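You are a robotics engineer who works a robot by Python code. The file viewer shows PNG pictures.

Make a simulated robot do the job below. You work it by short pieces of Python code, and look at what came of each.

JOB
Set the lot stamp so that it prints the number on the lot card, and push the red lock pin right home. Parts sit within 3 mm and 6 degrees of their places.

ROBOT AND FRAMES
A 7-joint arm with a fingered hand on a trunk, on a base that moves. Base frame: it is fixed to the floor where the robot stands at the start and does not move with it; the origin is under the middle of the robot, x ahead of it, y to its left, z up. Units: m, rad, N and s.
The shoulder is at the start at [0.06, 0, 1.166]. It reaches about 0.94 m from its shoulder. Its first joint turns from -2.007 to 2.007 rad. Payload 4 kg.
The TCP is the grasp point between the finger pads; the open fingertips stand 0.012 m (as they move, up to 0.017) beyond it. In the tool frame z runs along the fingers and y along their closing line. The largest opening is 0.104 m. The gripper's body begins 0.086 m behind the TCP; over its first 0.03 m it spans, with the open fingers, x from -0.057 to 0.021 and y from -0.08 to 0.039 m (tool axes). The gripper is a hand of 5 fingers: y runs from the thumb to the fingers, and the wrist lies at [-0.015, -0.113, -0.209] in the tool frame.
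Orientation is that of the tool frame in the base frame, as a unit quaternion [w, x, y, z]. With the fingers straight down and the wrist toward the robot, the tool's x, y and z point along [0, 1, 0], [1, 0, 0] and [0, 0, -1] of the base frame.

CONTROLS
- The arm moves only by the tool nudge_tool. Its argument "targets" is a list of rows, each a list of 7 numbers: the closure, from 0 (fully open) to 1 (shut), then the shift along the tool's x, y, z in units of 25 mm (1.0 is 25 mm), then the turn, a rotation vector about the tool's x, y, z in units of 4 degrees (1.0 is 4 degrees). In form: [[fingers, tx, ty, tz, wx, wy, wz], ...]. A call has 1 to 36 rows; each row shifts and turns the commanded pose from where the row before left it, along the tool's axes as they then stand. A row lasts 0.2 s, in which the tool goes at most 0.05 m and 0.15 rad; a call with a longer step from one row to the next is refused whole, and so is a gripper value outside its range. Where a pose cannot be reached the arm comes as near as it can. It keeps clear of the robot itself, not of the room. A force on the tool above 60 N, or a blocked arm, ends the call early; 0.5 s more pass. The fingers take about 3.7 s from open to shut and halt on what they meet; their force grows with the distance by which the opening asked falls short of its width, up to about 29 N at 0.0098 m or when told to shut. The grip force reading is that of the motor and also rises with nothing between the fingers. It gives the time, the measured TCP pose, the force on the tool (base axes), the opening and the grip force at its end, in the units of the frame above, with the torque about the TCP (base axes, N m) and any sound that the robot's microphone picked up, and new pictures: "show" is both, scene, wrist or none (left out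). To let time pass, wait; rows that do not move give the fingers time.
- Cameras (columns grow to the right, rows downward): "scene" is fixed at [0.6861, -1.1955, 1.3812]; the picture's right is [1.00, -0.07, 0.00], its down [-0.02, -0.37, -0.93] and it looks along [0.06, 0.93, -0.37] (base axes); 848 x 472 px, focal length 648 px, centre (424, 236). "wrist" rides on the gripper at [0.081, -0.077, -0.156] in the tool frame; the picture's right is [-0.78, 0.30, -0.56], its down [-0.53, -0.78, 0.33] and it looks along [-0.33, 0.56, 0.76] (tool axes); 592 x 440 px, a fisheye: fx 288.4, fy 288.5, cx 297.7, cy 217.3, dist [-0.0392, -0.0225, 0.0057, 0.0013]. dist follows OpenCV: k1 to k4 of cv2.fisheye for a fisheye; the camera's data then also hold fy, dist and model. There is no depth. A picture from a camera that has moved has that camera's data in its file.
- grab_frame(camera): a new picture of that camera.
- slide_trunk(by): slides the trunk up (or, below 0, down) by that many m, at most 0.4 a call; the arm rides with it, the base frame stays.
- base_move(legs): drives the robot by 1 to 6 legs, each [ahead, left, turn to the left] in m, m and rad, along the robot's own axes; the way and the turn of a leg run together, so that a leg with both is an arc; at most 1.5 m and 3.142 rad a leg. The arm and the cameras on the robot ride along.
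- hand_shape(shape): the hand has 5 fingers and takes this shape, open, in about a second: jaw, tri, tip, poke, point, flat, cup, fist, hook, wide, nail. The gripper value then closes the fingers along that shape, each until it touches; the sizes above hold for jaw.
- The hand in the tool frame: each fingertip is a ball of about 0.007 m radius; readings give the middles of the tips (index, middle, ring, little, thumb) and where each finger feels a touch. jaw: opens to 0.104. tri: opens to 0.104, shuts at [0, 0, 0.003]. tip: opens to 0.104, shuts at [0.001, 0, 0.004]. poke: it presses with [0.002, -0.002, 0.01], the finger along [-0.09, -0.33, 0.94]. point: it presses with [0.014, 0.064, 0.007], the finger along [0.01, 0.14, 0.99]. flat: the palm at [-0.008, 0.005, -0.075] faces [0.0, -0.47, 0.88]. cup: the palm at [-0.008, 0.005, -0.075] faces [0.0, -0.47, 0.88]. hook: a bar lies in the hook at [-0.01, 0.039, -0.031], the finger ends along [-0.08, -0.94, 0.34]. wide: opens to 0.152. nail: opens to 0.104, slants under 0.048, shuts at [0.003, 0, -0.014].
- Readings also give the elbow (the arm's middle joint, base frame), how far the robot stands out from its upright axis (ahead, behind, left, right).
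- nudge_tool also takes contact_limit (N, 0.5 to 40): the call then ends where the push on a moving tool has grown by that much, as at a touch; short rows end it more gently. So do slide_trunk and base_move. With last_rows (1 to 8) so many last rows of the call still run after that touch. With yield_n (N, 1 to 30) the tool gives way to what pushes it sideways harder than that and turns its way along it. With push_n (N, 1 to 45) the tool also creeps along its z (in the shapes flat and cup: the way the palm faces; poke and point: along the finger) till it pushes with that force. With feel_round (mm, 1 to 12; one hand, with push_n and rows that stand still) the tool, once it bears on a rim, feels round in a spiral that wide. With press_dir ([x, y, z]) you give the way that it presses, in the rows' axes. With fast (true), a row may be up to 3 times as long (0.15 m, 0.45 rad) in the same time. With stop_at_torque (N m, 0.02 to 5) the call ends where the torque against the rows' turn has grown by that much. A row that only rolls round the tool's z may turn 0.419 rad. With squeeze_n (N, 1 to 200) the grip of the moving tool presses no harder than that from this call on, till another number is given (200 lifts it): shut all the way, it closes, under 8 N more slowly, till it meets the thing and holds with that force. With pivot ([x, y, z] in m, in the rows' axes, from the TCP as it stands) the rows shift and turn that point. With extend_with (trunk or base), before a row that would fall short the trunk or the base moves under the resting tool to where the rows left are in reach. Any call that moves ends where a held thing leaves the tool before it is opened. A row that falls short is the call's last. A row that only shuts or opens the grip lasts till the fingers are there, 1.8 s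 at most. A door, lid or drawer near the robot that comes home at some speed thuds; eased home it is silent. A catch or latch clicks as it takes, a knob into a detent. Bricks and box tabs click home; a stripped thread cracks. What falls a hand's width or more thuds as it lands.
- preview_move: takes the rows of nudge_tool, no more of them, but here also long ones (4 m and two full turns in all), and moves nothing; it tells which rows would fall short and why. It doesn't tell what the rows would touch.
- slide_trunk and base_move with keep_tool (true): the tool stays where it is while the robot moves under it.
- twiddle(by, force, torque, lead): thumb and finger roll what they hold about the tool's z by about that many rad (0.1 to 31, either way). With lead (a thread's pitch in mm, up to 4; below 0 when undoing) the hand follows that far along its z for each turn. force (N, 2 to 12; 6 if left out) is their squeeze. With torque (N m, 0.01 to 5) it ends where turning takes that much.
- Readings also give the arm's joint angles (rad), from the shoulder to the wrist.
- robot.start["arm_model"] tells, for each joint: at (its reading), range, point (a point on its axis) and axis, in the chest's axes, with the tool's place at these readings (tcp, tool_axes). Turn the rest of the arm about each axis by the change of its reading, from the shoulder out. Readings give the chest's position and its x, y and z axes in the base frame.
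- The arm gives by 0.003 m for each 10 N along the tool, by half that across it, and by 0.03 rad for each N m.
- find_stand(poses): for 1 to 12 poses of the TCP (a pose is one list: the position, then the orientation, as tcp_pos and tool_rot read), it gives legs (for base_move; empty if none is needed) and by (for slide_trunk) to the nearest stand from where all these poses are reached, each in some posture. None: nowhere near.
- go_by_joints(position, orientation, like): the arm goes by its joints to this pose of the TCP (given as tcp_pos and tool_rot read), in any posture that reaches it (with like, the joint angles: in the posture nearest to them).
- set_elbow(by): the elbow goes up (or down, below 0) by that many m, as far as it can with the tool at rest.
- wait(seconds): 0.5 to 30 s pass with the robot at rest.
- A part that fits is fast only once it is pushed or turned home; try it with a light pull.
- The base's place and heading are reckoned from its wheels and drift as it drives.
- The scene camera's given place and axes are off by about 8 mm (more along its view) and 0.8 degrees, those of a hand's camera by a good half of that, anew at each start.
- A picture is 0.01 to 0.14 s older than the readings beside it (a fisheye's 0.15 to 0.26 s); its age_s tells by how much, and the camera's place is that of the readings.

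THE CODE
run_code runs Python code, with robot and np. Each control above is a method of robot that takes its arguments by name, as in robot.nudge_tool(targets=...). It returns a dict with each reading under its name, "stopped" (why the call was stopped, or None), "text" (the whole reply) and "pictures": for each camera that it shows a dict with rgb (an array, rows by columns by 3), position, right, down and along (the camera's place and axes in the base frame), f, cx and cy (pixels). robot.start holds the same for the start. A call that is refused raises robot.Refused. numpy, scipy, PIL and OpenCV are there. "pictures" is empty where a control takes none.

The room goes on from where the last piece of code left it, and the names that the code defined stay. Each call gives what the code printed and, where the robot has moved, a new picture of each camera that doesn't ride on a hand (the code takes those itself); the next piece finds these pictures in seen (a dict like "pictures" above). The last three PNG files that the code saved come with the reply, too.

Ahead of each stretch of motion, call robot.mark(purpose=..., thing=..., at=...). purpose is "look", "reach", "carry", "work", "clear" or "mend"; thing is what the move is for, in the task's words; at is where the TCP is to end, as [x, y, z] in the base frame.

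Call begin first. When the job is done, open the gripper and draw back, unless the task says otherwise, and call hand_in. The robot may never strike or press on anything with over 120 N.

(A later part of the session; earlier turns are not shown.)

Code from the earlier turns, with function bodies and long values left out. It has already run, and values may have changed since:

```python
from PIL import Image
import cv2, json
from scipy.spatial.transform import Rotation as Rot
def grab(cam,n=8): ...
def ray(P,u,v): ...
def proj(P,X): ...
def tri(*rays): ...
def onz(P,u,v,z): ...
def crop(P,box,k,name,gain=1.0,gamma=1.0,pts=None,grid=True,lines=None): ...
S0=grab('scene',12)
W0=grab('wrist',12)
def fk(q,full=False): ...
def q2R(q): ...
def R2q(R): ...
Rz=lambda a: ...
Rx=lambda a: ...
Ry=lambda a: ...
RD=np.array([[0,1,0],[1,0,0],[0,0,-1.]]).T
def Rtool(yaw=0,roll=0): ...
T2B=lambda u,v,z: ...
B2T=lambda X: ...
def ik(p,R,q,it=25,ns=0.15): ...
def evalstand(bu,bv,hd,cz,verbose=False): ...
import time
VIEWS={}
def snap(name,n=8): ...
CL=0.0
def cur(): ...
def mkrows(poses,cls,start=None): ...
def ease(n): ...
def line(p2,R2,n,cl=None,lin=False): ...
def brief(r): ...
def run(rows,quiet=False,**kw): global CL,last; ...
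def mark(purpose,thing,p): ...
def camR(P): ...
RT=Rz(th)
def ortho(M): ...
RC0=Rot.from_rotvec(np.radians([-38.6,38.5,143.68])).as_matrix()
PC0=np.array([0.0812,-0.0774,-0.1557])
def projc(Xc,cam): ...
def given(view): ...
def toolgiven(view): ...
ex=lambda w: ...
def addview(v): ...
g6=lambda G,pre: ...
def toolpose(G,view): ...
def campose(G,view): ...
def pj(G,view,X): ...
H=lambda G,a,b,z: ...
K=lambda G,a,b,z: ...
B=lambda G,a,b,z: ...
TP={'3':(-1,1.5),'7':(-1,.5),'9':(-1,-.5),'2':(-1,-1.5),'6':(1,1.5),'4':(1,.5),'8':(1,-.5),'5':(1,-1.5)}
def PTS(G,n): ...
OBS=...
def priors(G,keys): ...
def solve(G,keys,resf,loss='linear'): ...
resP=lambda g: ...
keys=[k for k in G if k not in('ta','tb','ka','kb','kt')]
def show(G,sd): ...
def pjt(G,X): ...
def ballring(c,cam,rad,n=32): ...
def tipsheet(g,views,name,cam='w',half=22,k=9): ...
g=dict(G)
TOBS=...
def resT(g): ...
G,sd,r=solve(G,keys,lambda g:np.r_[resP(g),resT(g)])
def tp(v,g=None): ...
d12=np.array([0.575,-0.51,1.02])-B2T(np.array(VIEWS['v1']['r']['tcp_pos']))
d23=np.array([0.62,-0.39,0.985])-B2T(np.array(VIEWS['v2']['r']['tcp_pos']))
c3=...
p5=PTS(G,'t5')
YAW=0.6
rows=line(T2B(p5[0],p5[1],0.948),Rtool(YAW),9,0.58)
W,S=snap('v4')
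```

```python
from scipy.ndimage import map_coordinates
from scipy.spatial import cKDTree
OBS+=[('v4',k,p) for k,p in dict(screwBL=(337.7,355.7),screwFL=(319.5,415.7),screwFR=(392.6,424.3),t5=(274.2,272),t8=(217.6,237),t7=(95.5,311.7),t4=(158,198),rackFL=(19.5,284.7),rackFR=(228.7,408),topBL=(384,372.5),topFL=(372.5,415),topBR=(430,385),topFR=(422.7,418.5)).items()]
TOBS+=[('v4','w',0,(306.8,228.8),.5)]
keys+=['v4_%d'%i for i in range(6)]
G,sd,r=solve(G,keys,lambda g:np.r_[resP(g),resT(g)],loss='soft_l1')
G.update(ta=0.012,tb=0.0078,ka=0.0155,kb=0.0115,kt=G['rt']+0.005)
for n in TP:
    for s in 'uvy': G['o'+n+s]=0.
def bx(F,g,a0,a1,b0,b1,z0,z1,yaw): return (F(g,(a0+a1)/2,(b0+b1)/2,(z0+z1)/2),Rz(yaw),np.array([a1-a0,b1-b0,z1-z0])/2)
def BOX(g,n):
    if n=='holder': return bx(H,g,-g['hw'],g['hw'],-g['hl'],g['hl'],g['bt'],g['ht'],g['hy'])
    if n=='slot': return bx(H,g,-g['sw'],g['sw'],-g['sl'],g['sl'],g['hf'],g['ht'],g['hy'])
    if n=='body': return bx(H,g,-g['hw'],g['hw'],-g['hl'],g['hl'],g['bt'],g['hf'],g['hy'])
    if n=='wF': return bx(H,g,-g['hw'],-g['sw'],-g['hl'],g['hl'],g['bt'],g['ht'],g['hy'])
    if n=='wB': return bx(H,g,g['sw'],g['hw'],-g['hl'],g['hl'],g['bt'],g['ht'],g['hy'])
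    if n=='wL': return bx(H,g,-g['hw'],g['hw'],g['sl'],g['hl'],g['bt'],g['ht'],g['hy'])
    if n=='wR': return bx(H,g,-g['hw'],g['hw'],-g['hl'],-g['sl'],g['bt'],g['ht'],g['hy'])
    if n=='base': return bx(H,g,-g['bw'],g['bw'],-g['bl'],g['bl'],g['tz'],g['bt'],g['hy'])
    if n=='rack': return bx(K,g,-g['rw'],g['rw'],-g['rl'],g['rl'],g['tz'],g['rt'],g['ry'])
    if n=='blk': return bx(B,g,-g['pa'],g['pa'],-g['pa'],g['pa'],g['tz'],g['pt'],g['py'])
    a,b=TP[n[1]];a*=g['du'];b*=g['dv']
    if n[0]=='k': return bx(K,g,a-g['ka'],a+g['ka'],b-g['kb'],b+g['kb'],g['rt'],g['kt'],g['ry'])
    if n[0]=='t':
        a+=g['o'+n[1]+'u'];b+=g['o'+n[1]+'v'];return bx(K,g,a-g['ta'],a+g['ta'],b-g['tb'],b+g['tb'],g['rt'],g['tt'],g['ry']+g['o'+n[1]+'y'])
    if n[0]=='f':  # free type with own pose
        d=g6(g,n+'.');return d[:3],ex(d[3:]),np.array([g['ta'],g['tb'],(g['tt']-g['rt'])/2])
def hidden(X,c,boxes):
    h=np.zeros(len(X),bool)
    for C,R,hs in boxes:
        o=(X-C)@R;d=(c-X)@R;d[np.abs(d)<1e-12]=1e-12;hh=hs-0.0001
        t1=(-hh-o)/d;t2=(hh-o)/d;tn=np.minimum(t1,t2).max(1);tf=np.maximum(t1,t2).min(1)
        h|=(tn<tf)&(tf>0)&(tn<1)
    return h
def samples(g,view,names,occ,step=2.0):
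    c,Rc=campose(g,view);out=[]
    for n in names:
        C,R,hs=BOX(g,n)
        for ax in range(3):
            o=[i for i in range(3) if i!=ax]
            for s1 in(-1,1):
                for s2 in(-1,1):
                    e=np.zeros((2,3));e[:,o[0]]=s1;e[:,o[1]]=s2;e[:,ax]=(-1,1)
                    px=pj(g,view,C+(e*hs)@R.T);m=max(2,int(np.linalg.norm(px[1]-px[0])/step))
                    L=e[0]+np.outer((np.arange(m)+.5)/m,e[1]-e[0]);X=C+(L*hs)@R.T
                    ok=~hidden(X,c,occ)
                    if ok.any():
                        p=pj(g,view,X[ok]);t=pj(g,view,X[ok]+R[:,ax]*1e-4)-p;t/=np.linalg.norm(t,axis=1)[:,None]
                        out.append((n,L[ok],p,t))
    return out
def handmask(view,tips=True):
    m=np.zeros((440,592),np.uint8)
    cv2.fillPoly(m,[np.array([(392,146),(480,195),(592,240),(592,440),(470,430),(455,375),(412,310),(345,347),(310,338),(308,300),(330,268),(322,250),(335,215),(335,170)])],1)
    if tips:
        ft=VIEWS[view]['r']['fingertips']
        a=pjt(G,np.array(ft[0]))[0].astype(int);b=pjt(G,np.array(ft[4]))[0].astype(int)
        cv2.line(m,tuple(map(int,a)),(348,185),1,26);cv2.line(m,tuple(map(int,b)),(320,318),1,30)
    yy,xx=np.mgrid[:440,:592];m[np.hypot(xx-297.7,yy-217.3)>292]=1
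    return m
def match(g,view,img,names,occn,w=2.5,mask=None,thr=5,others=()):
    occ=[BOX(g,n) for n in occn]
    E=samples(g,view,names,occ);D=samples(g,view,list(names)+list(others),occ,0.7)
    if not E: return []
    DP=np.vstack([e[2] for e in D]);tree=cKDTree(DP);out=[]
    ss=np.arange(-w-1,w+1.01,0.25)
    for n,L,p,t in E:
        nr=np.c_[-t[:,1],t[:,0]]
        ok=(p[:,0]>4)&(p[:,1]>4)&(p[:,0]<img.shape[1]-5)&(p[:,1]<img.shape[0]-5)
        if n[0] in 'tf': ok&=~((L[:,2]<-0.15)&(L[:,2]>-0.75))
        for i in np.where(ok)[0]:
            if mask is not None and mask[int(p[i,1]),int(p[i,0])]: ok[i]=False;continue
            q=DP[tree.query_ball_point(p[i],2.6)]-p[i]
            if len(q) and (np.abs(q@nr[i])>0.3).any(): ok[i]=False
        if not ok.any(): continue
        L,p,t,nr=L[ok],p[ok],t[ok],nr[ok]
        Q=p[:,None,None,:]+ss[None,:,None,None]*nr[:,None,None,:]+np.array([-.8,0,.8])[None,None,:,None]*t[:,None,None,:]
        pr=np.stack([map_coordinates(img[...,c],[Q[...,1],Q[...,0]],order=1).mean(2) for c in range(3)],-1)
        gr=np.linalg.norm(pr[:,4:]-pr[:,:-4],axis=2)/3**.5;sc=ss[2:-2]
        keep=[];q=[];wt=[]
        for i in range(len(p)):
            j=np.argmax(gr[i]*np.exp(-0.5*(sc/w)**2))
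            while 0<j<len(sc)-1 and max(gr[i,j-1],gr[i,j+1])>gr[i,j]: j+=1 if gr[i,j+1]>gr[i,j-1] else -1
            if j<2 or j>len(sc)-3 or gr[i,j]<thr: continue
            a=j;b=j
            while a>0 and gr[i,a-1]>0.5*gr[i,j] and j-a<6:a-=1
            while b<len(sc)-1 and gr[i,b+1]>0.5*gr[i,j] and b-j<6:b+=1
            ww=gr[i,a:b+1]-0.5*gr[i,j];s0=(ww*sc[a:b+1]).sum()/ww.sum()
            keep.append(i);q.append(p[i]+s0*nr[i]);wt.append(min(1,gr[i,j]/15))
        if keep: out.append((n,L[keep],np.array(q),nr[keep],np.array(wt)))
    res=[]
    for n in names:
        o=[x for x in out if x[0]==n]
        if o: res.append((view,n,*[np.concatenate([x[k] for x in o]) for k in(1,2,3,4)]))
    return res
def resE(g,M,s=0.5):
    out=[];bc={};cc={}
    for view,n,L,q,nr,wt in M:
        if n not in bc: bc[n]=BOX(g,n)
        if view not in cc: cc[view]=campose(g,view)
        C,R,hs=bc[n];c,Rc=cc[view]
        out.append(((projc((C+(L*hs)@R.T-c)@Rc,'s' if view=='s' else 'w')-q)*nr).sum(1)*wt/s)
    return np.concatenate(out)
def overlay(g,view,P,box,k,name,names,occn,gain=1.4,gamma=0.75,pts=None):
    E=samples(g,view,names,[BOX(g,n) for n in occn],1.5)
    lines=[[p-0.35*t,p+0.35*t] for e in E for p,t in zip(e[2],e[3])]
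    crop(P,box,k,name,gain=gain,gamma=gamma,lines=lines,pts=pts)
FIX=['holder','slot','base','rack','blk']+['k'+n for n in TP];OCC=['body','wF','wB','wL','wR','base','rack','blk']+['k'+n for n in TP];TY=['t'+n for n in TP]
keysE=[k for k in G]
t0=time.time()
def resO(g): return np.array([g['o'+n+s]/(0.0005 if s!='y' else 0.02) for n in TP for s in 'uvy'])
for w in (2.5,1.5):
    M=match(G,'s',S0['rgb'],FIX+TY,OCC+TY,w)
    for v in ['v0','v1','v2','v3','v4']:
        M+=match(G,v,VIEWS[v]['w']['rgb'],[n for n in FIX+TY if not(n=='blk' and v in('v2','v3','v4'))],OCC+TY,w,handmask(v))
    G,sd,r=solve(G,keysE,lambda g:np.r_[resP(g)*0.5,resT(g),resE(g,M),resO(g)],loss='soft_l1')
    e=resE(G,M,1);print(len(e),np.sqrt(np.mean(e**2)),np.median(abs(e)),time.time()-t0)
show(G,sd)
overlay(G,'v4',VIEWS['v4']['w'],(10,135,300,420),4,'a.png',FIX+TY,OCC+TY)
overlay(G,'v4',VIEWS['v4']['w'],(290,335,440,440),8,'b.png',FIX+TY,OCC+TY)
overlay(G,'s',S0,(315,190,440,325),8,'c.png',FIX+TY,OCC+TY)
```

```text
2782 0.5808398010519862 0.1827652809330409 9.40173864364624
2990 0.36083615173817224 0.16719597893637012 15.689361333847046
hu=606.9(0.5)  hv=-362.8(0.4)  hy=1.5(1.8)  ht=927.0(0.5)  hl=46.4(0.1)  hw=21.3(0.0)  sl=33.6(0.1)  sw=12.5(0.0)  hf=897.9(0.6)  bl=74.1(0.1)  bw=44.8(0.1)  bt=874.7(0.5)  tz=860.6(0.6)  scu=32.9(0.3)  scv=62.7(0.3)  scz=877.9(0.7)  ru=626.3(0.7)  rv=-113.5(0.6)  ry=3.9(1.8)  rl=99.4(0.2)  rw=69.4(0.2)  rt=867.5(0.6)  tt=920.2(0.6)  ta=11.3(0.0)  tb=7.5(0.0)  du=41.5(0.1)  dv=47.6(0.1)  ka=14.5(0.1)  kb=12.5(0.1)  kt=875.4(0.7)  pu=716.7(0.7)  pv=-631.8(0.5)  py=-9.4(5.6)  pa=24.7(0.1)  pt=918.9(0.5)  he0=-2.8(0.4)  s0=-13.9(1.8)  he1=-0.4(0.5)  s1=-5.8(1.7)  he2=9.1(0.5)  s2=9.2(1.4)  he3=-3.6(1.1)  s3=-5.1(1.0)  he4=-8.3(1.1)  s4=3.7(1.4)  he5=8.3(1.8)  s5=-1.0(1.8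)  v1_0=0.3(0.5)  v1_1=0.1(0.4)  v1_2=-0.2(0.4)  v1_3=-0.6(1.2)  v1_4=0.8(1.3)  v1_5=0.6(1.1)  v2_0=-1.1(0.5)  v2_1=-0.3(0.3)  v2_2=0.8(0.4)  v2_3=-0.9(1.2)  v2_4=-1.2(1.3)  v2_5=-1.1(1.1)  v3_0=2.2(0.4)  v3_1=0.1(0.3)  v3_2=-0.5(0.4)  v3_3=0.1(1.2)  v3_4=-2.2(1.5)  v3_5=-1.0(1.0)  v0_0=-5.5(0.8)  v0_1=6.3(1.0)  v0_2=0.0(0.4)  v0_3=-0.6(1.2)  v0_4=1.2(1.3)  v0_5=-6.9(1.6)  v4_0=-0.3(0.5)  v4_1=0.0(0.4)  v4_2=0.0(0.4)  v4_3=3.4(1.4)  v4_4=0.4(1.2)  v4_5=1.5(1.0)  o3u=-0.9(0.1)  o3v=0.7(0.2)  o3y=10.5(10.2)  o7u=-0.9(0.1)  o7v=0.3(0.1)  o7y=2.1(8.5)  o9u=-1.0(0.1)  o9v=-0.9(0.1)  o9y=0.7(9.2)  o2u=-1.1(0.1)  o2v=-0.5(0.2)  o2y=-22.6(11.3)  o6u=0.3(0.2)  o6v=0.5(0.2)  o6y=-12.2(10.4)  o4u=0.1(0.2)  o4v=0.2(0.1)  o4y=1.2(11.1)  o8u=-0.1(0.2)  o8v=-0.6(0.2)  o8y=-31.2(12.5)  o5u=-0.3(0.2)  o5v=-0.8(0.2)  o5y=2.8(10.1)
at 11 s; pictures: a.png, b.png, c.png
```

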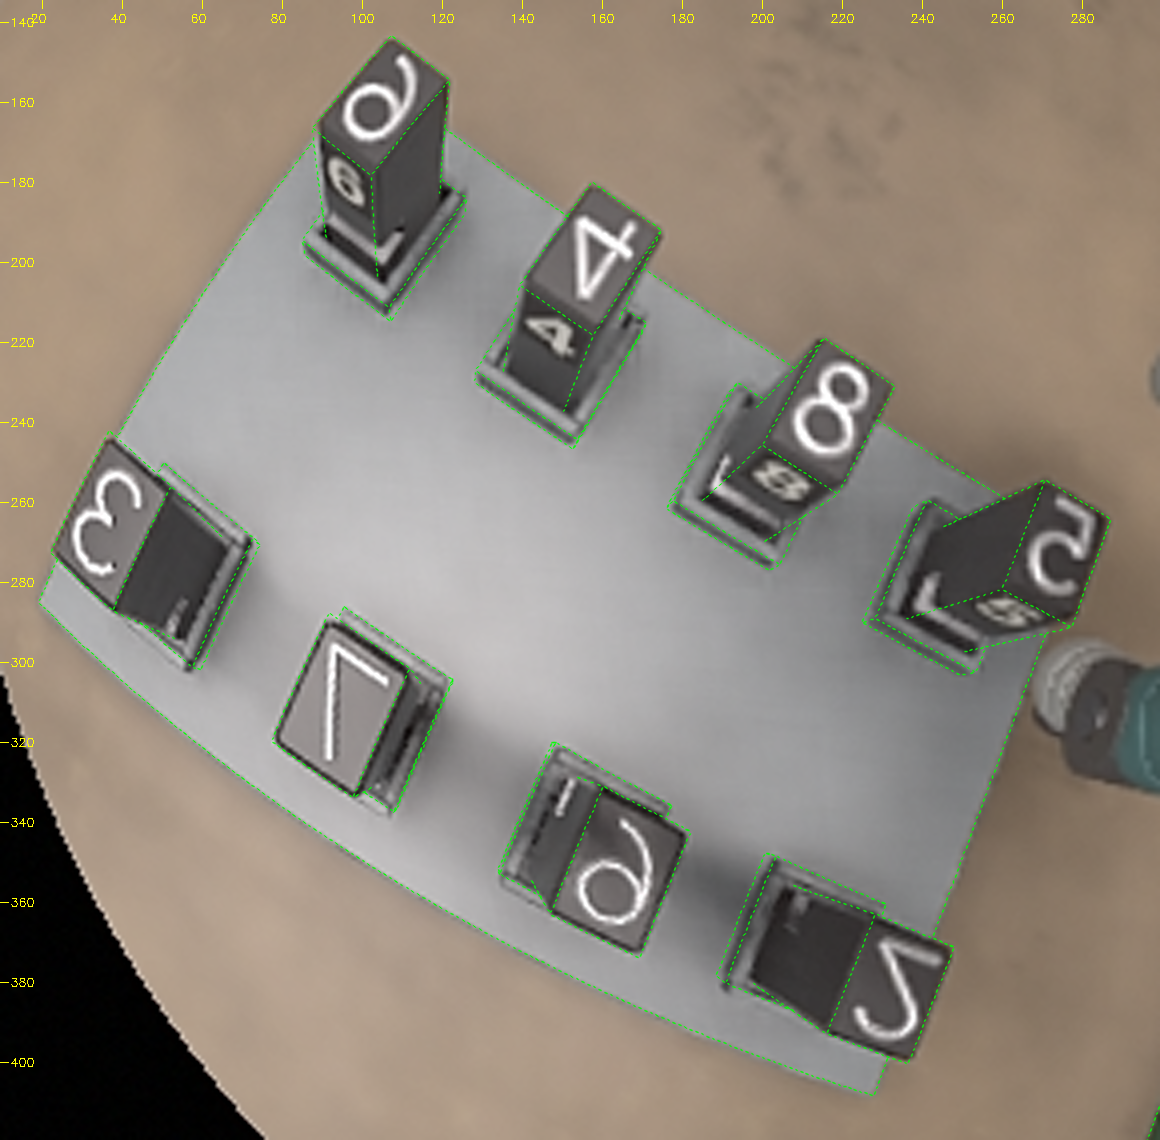

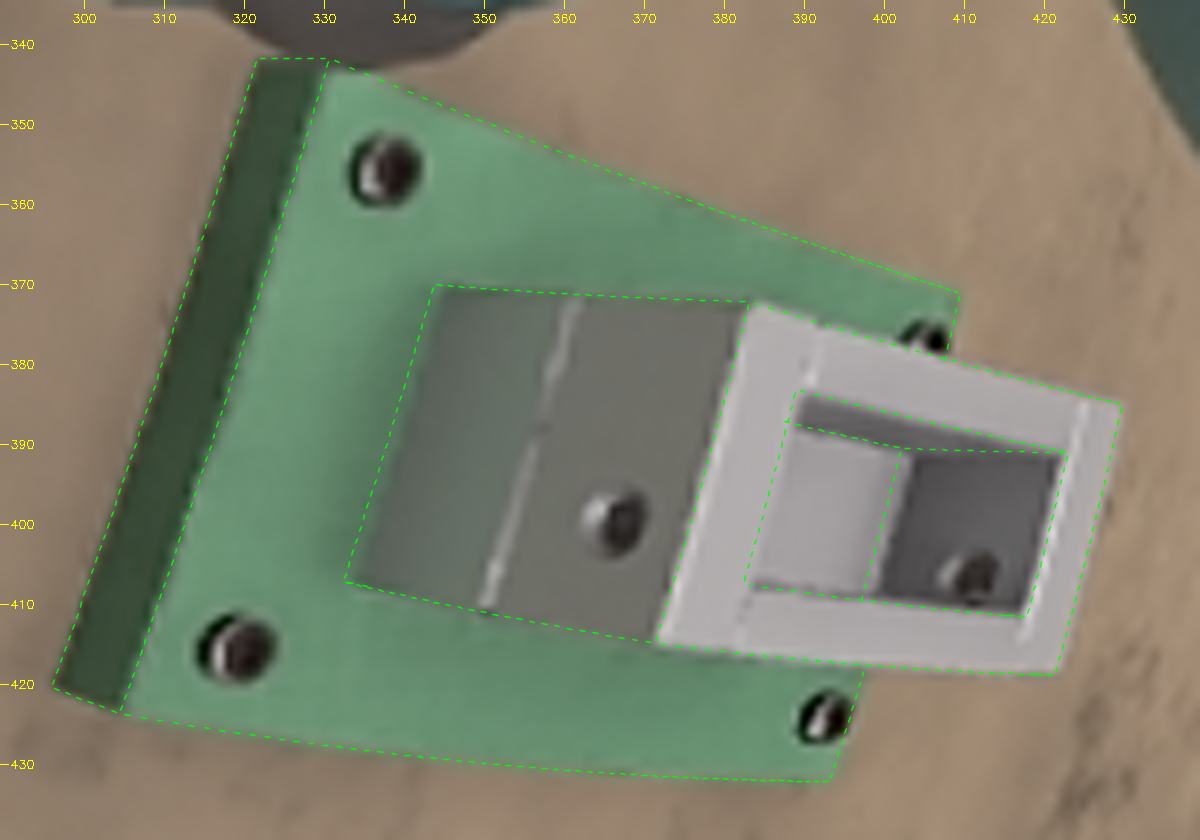

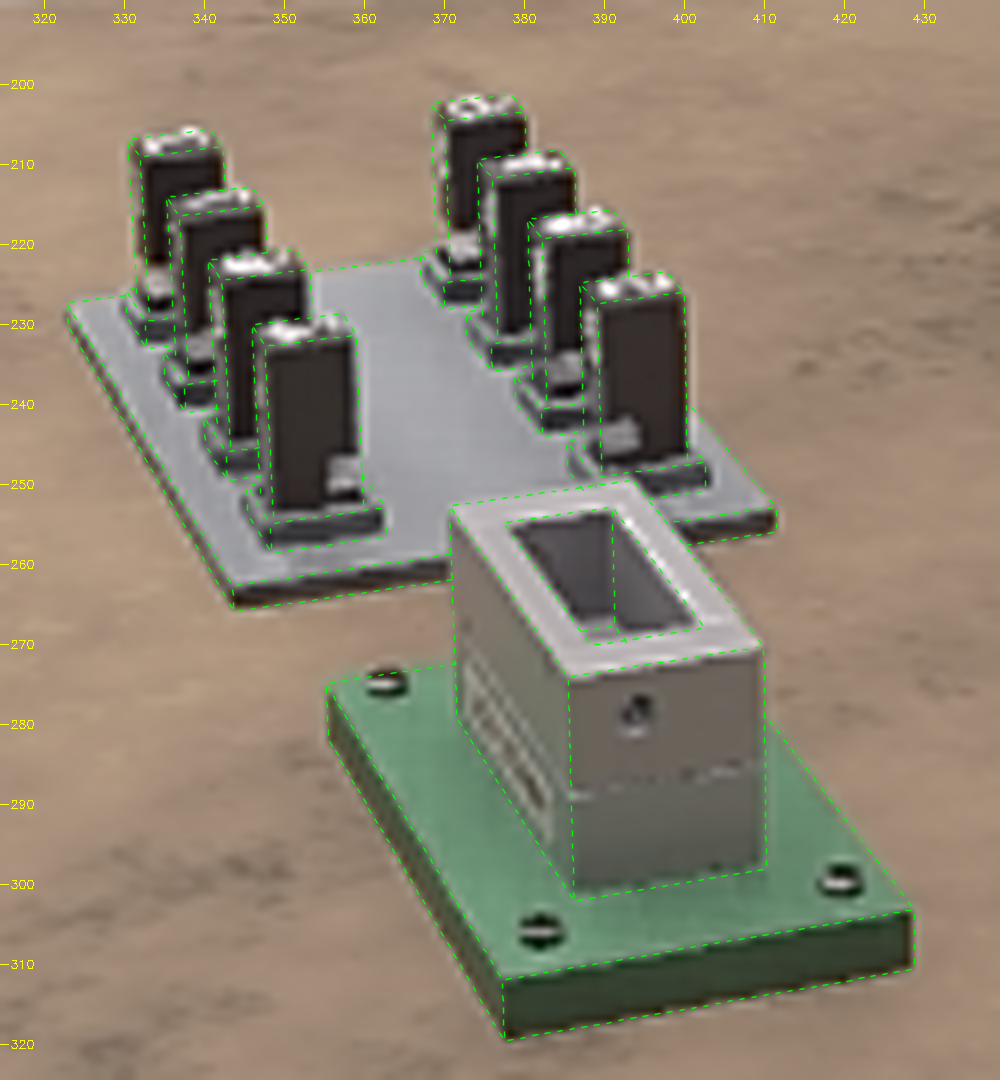

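```python
def rayg(g,view,u,v):
    c,R=campose(g,view);P=dict(S0 if view=='s' else W0);P.update(position=c,right=R[:,0],down=R[:,1],along=R[:,2]);return ray(P,u,v)
def hit(g,view,px,ax,val):
    o,d=rayg(g,view,*px);return o+d*(val-o[ax])/d[ax]
rel=lambda X:((X-np.array([G['hu'],G['hv'],G['ht']]))*1000).round(1)
for v,px in [('v3',(197,232.3)),('v3',(173,279.7)),('v3',(266.3,274.3)),('v3',(250.3,320.5)),('v2',(110.2,135.9)),('v2',(84.4,166.8)),('v2',(161.8,172)),('v2',(137.8,206.2)),('v1',(80,87)),('v1',(62,104.3)),('v1',(106.2,106)),('v1',(88.2,124))]: print('seam',v,rel(hit(G,v,px,2,G['ht']-0.0004)))
for px in [(361,372),(350.5,410),(366.3,399.8),(362.2,399.8),(370.3,399.8),(367.3,395.7),(365.3,404.2)]: print('left face',rel(hit(G,'v4',px,1,G['hv']+G['hl'])))
for px in [(403.8,391.5),(399.3,408.5),(410.8,406.5)]: print('inner right',rel(hit(G,'v4',px,1,G['hv']-0.0325)))
for px in [(248.8,287.5),(242.5,304.5),(249.3,305)]: print('inner right v3',rel(hit(G,'v3',px,1,G['hv']-0.0325)))
for px in [(394,278.8),(386.5,288.8),(407,285.7)]: print('right face',rel(hit(G,'s',px,1,G['hv']-G['hl'])))
print('right face v1',rel(hit(G,'v1',(100,126.7),1,G['hv']-G['hl'])))
print('floor v2',rel(hit(G,'v2',(105.1,157),2,G['ht']-0.028)),'floor v3',rel(hit(G,'v3',(248.8,287.5),2,G['ht']-0.028)),'floor v1',rel(hit(G,'v1',(76.4,102.2),2,G['ht']-0.028)))
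C,R_,hs=BOX(G,'t5');print(C,tp('v4'))
for px in [(389.8,242.3),(394.2,242.3),(394.2,245.9)]: print('notch',((hit(G,'s',px,1,C[1]-hs[1])-np.array([C[0],C[1],G['tt']]))*1000).round(1))
```

```text
seam v3 [21.2 33.2 -0.4]
seam v3 [-20.8  33.   -0.4]
seam v3 [ 20.7 -32.8  -0.4]
seam v3 [-20.7 -33.9  -0.4]
seam v2 [20.7 33.6 -0.4]
seam v2 [-20.5  33.2  -0.4]
seam v2 [ 21.1 -33.6  -0.4]
seam v2 [-20.3 -33.5  -0.4]
seam v1 [21.6 34.7 -0.4]
seam v1 [-20.4  33.8  -0.4]
seam v1 [ 20.7 -32.7  -0.4]
seam v1 [-20.  -32.5  -0.4]
left face [ 20.5  46.4 -27.6]
left face [-20.2  46.4 -26.8]
left face [ -7.3  46.4 -11.2]
left face [ -7.9  46.4 -16.1]
left face [-6.8 46.4 -6.4]
left face [ -3.1  46.4 -11.4]
left face [-11.8  46.4 -10.8]
inner right [ 11.3 -32.5 -25.7]
inner right [-10.3 -32.5 -25.7]
inner right [ -6.8 -32.5 -10.6]
inner right v3 [ 12.  -32.5 -26.5]
inner right v3 [ -5.1 -32.5 -25.6]
inner right v3 [ -6.8 -32.5 -10.3]
right face [ -6.8 -46.4 -11.1]
right face [-20.2 -46.4 -27.4]
right face [ 15.8 -46.4 -27.7]
right face v1 [ -7.  -46.4 -10.5]
floor v2 [ 12.2  32.8 -28. ] floor v3 [ 12.5 -33.  -28. ] floor v1 [ 12.7  34.1 -28. ]
[ 0.66785514 -0.18544278  0.8938081 ] (array([ 0.66891373, -0.18613589,  0.94923457]), array([ 0.07589319, -0.02172872,  0.54598392]))
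notch [-10.7  -7.5 -32. ]
notch [ -1.5  -7.5 -33.3]
notch [ -1.7  -7.5 -41.1]
at 11 s; pictures: none, as the robot has not moved
```

```python
RTt=lambda yaw=0,roll=0,pitch=0:Rz(np.radians(yaw))@Ry(np.radians(pitch))@Rx(np.radians(roll))@RD   # bench frame
CMD=toolpose(G,'v4')
def seg(a,b,n,lin=False):
    s=np.arange(1,n+1)/n if lin else ease(n);w=Rot.from_matrix(b[1]@a[1].T).as_rotvec()
    return [(a[0]+(np.array(b[0])-a[0])*x,ex(w*x)@a[1]) for x in s]
def go(poses,cls=None,**kw):
    global CMD
    cls=[CL]*len(poses) if cls is None else ([cls]*len(poses) if np.isscalar(cls) else cls)
    r=run(mkrows(poses,cls,CMD),**kw);CMD=poses[-1]
    if r['stopped']:
        CMD=(B2T(np.array(r['tcp_pos'])),RT.T@q2R(r['tool_rot']));print('CMD reset')
    return r
def markT(purpose,thing,p): mark(purpose,thing,T2B(*p))
tg=(np.array([C[0],C[1],0.9125]),RTt(0.35))
markT('reach','figure 5 in the rack',tg[0])
go(seg(CMD,tg,4),[0.6,0.62,0.64,0.66])
W,S=snap('v5');addview('v5')
def locate(v,names,occn,w=(2.5,1.5),extra=()):
    global G
    ks=['%s_%d'%(v,i) for i in range(6)]+list(extra)
    for ww in w:
        M=match(G,v,VIEWS[v]['w']['rgb'],names,occn,ww,handmask(v))
        G,sd,r=solve(G,ks,lambda g:resE(g,M),loss='soft_l1')
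    e=resE(G,M,1);p,a=tp(v)
    print(v,'n',len(e),'med',np.median(abs(e)).round(2),'tool',p.round(4),a.round(2),'minus cmd',((p-CMD[0])*1000).round(1),np.degrees(Rot.from_matrix(toolpose(G,v)[1]@CMD[1].T).as_rotvec()).round(2),'corr',(g6(G,v+'_')*1000).round(1))
FX=[n for n in FIX if n!='blk']
locate('v5',FX+TY,OCC+TY)
overlay(G,'v5',W,(220,190,350,340),7,'a.png',['t5'],OCC+TY)
crop(S,(360,170,440,260),10,'b.png',gain=1.5,gamma=0.75)
```

```text
t 12.2 uvz [ 0.6668 -0.1855  0.9117] rot [-0.07  0.09  0.4 ] F [ 0.6  0.3 -0.4] T [0.02, 0.02, 0.02] open 0.0364 gf 0.1 stop None
   q [-0.899, 0.787, -0.644, 2.056, 2.534, 0.227, -1.976] tips [-0.0009, 0.0253, 0.0036] [-0.0002, -0.0243, 0.003] chest [0.2383, -0.2689, 1.1661]
   > joints allow a turn about the tool's z of: [5.76, -4.014]
v5 n 1308 med 0.22 tool [ 0.6673 -0.186   0.9126] [-0.    0.03  0.56] minus cmd [-0.6 -0.5  0.1] [-0.    0.03  0.21] corr [ 0.2 -0.9  1.3 -0.3  1.   1.1]
at 12 s; pictures: scene, a.png, b.png
```

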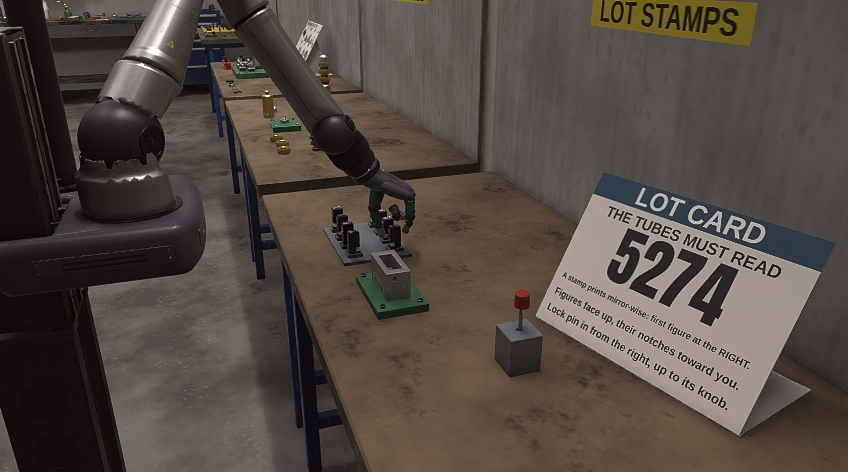

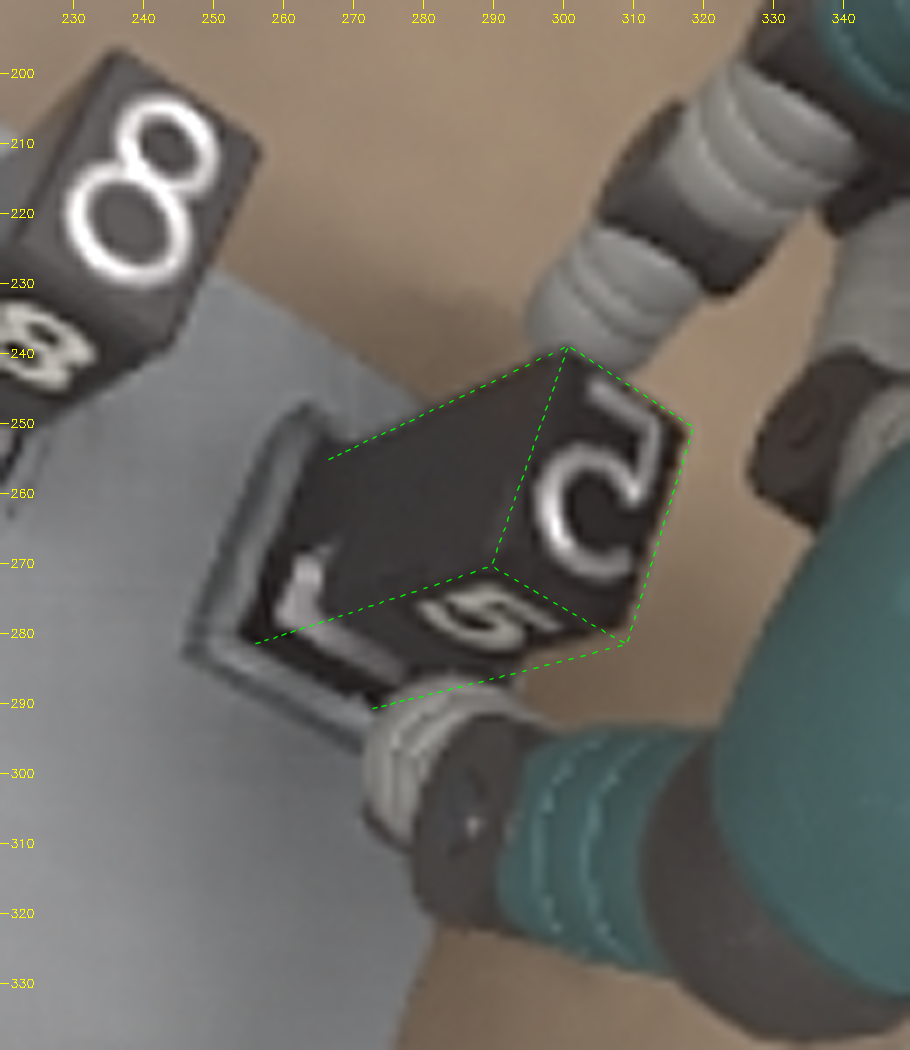

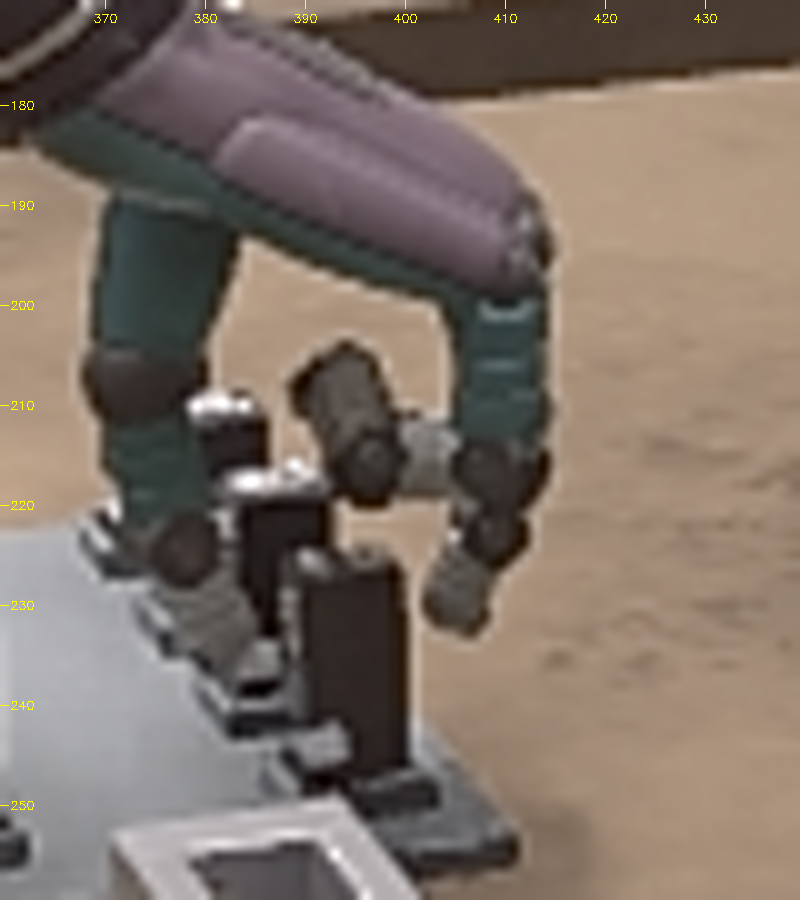

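```python
tg=(CMD[0]+np.array([0.0006,0.0008,0]),CMD[1])
go([tg,tg,tg],[0.68,1,1],squeeze_n=12)
W,S=snap('v6');addview('v6')
locate('v6',FX+[t for t in TY if t!='t5'],OCC+TY)
overlay(G,'v6',W,(220,190,350,340),7,'a.png',['t5'],OCC+TY)
crop(S,(360,170,440,260),10,'b.png',gain=1.5,gamma=0.75)
```

```text
t 14.2 uvz [ 0.6683 -0.1856  0.9124] rot [-0.07  0.09  0.4 ] F [ 0.5 -0.2 -0.4] T [-0.03, -0.01, 0.02] open 0.0179 gf 12.2 stop None
   q [-0.897, 0.787, -0.641, 2.053, 2.532, 0.223, -1.974] tips [0.0003, 0.0151, 0.004] [-0.0001, -0.0174, 0.0031] chest [0.2383, -0.2688, 1.1661]
   > mean force: [0.43, 0.16, -0.24]
   > touch: [[-0.0004, 0.0098, 0.0039], -, -, -, [0.0, -0.0119, 0.0032]]
   > joints allow a turn about the tool's z of: [5.76, -4.014]
v6 n 1297 med 0.22 tool [ 0.6679 -0.1851  0.9122] [-0.01  0.01  0.56] minus cmd [-0.5 -0.5 -0.3] [-0.01  0.01  0.21] corr [-0.1  0.1  1.7  1.   0.8  2.2]
at 14 s; pictures: scene, a.png, b.png
```

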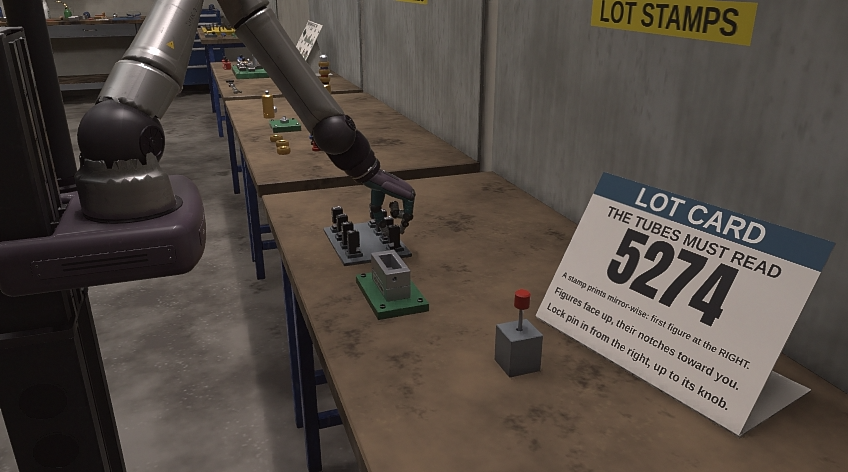

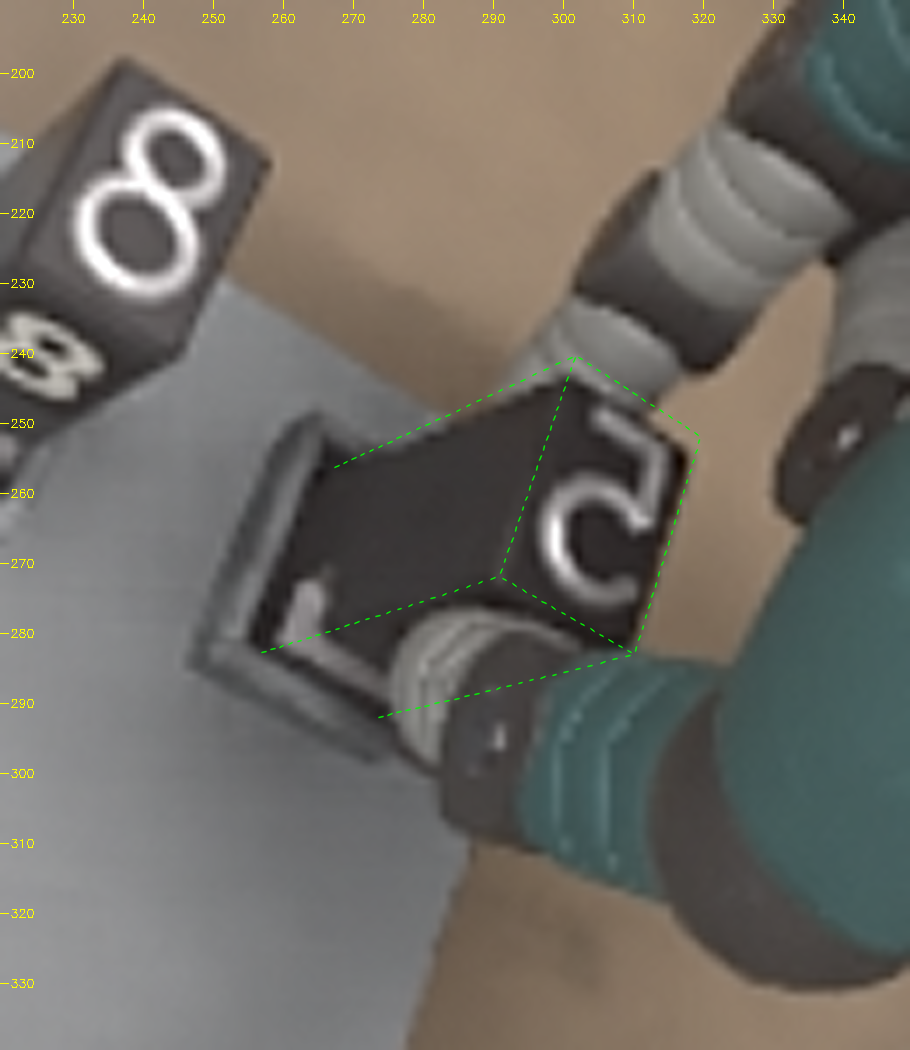

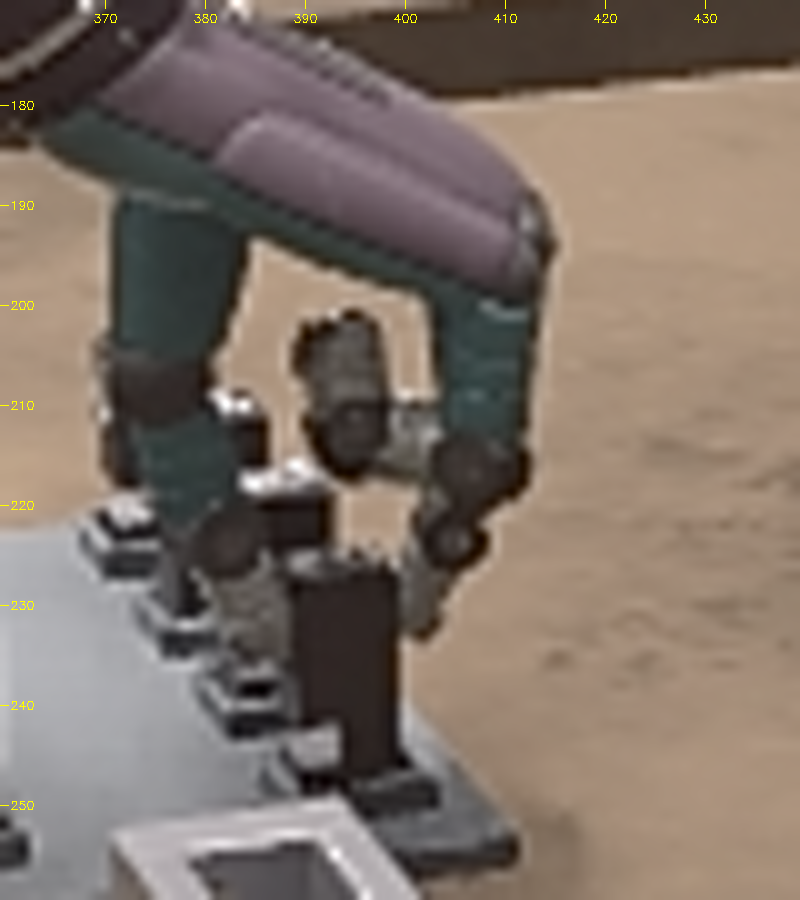

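```python
def sm(t,a,b):
    s=np.clip((t-a)/(b-a),0,1);return 3*s**2-2*s**3
def trap(t,a,b,r=0.2):
    s=np.clip((t-a)/(b-a),0,1);v=1/(1-r)
    return np.where(s<r,v*s*s/(2*r),np.where(s>1-r,1-v*(1-s)**2/(2*r),v*(s-r/2)))
def arc(a,b,ztop,n,up=(0,0.5),hor=(0.17,0.95),down=(0.7,1),rotvec=None,rot=None):
    t=np.arange(1,n+1)/n;w=Rot.from_matrix(b[1]@a[1].T).as_rotvec() if rotvec is None else np.array(rotvec)
    rest=Rot.from_matrix(b[1]@(ex(w)@a[1]).T).as_rotvec()
    h=sm(t,*hor);z=a[0][2]+(ztop-a[0][2])*sm(t,*up)+(b[0][2]-ztop)*sm(t,*down);rr=trap(t,*(rot or hor))
    return [(np.r_[a[0][:2]+(b[0][:2]-a[0][:2])*hh,zz],ex(rest*x)@ex(w*x)@a[1]) for hh,zz,x in zip(h,z,rr)]
CMD=toolpose(G,'v6')
tg=(H(G,0.001,-0.0244,0.979),RTt(0.15))
markT('carry','figure 5 into the stamp, rightmost place',H(G,0.001,-0.0244,0.9455))
ps=arc(CMD,tg,0.995,14)
print(robot.preview_move(targets=mkrows(ps,[1]*14,CMD))['text'])
go(ps)
W,S=snap('v7');addview('v7')
TY=[t for t in TY if t!='t5']
def inithand(n,v,dz=0.0195):
    p,R=toolpose(G,v);c=p+R@np.array([0,-0.001,dz]);w=Rot.from_matrix(R@RD.T).as_rotvec()
    for i,x in enumerate(np.r_[c,w]): G['%s.%d'%(n,i)]=float(x)
inithand('f5','v7')
locate('v7',FX+TY,OCC+TY+['f5'])
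overlay(G,'v7',W,(150,200,340,345),6,'a.png',['f5','holder','slot','base'],OCC+TY+['f5'])
overlay(G,'s',S,(360,205,440,305),10,'b.png',['f5','holder','slot','base'],OCC+TY+['f5'])
```

```text
every row is in reach
fingertips at the last pose, as now bent (base frame): [[0.703, -0.203, 0.975], [0.688, -0.216, 1.034], [0.688, -0.233, 1.042], [0.691, -0.244, 1.047], [0.672, -0.212, 0.976]]
t 18.3 uvz [ 0.6072 -0.3863  0.9793] rot [ 0.    0.   -0.01] F [-0.2  0.3 -1.9] T [0.03, -0.03, -0.04] open 0.0178 gf 12.1 stop None
   q [-0.182, 0.389, -0.489, 2.29, 2.005, 0.346, -2.147] tips [0.0003, 0.0151, 0.004] [-0.0001, -0.0174, 0.0031] chest [0.2375, -0.2687, 1.165]
   > touch: [[0.0001, 0.0096, 0.0042], -, -, -, [0.0003, -0.0127, 0.003]]
   > joints allow a turn about the tool's z of: [6.109, -3.84]
v7 n 578 med 0.32 tool [ 0.6076 -0.3859  0.9775] [-0.29 -0.11 -0.17] minus cmd [-0.3  1.3 -1.5] [-0.29 -0.11 -0.32] corr [ 1.   0.5  0.5 -3.2 -3.5 -2.8]
at 18 s; pictures: scene, a.png, b.png
```

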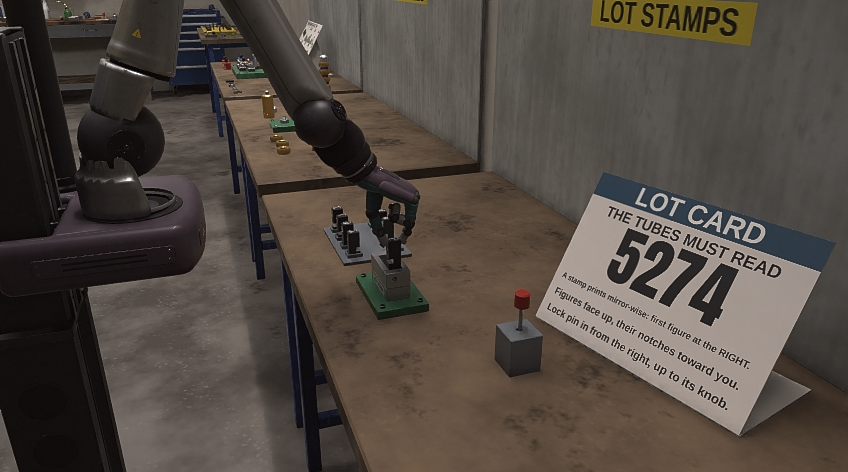

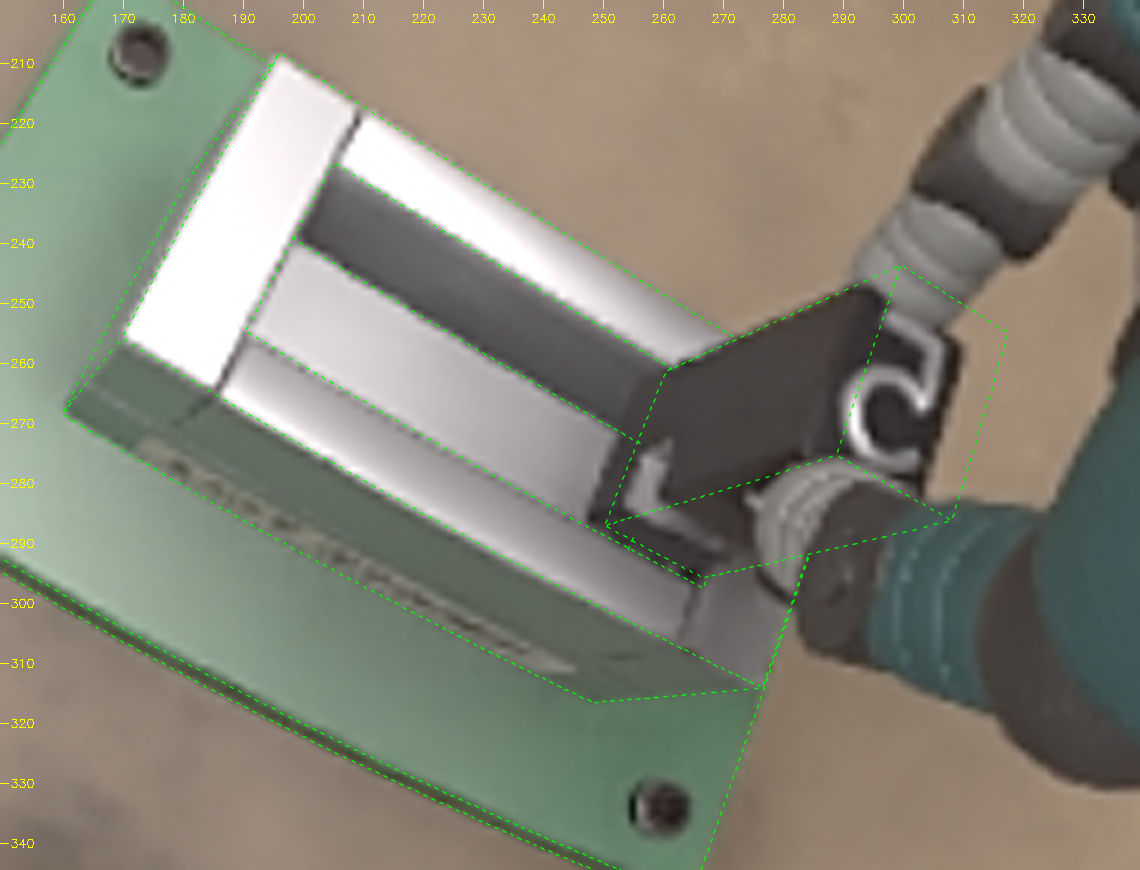

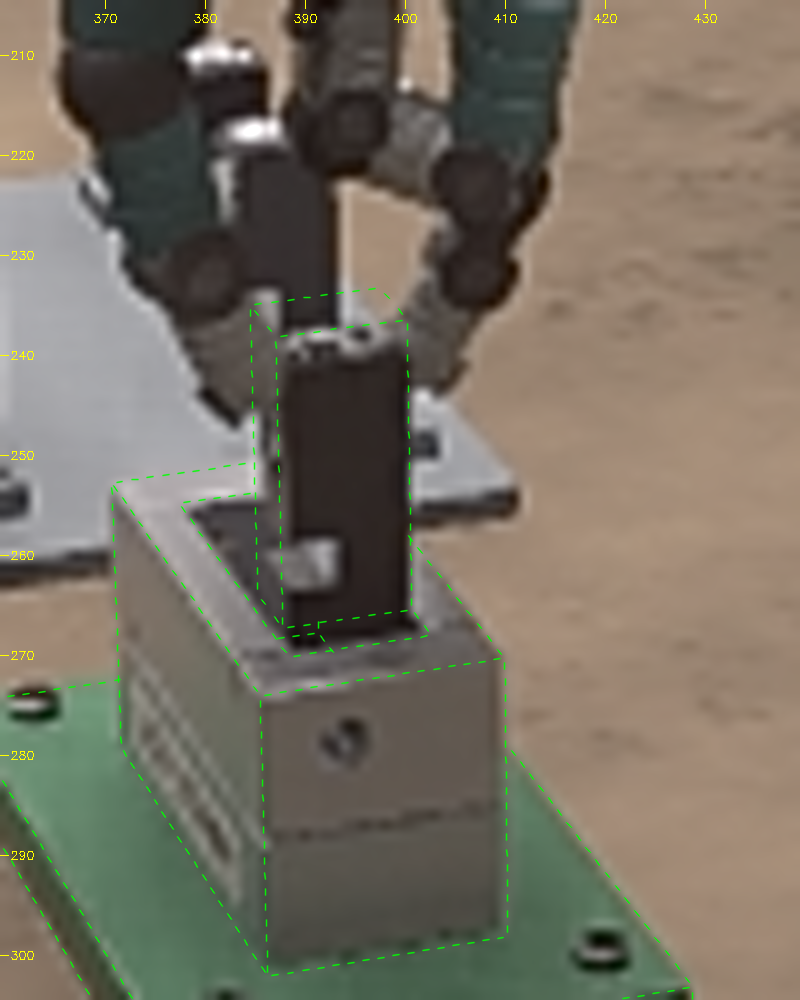

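```python
G.update(ta=0.0111,tb=0.0075,sl=0.0332,sw=0.0123,hf=G['ht']-0.0273)
def corner(g,n,s):
    C,R,hs=BOX(g,n);return C+R@(hs*np.array(s))
def fk6(n): return ['%s.%d'%(n,i) for i in range(6)]
def report(n,v=None):
    C,R,hs=BOX(G,n)
    print(n,'top',rel(C+R[:,2]*hs[2]),'bottom',rel(C-R[:,2]*hs[2]),'rot deg',np.degrees(g6(G,n+'.')[3:]).round(1))
    if v:
        p,Rt=toolpose(G,v);print('   top in tool',(Rt.T@(C+R[:,2]*hs[2]-p)*1000).round(1),'bottom in tool',(Rt.T@(C-R[:,2]*hs[2]-p)*1000).round(1))
def fitclicks(n,cl):
    global G
    G,sd,r=solve(G,fk6(n),lambda g:np.concatenate([(pj(g,v,corner(g,n,s))[0]-p)/0.5 for v,s,p in cl]));print('click res',(r.fun*0.5).round(1))
fitclicks('f5',[('v7',(1,1,1),(294.5,246.5)),('v7',(1,-1,1),(310,257.3)),('v7',(-1,1,-1),(247.3,286)),('v7',(-1,-1,-1),(265.8,296)),('v7',(1,1,-1),(258,262)),('s',(-1,-1,1),(387.7,240.5)),('s',(1,-1,1),(400,238.7)),('s',(-1,-1,-1),(388.5,269.3)),('s',(1,-1,-1),(400.8,267.7))])
report('f5','v7')
def fitfree(ns,v,occ,ws=(2,1.2),scene=True):
    global G
    for w in ws:
        ft=VIEWS[v]['r']['fingertips'];m=handmask(v,False);b=pjt(G,np.array(ft[4]))[0]
        cv2.line(m,(int(b[0]+2),int(b[1])),(320,305),1,28)
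        M=match(G,v,VIEWS[v]['w']['rgb'],ns,occ,w,m,thr=7)
        if scene: M+=match(G,'s',VIEWS[v]['s']['rgb'],ns,occ,min(w,1.5),thr=7)
        g0=dict(G);ks=sum([fk6(n) for n in ns],[])
        G,sd,r=solve(G,ks,lambda g:np.r_[resE(g,M),[(g[k]-g0[k])/(0.003 if int(k[-1])<3 else 0.08) for k in ks]],loss='soft_l1')
    e=resE(G,M,1);print('n',len(e),'med',np.median(abs(e)).round(2),{k:round(float(s*1000),1) for k,s in sd.items()})
    for n in ns: report(n,v)
fitfree(['f5'],'v7',OCC+['f5'])
overlay(G,'v7',W,(230,225,330,320),10,'a.png',['f5','holder','slot','base'],OCC+TY+['f5'],gain=1.8)
overlay(G,'s',S,(370,225,420,285),16,'b.png',['f5','holder','slot','base'],OCC+TY+['f5'])
```

```text
click res [-1.  -0.5  1.8 -0.3  0.7  1.  -1.4 -0.6  0.1 -0.  -1.   0.4 -0.5  0.
  0.1  0.7  0.3  0.1]
f5 top [ -2.  -22.6  52. ] bottom [ -0.5 -23.9  -0.7] rot deg [-1.5 -1.7  0.4]
   top in tool [ 0.5 -2.7 -1.5] bottom in tool [-0.6 -1.3 51.2]
n 71 med 0.26 {'f5.0': 0.2, 'f5.1': 0.1, 'f5.2': 0.3, 'f5.3': 4.5, 'f5.4': 8.6, 'f5.5': 12.6}
f5 top [ -1.7 -23.2  50.7] bottom [ -1.2 -22.9  -2. ] rot deg [ 0.3 -0.5  2.7]
   top in tool [-0.1 -2.4 -0.2] bottom in tool [ 0.4 -2.  52.5]
at 18 s; pictures: a.png, b.png
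```

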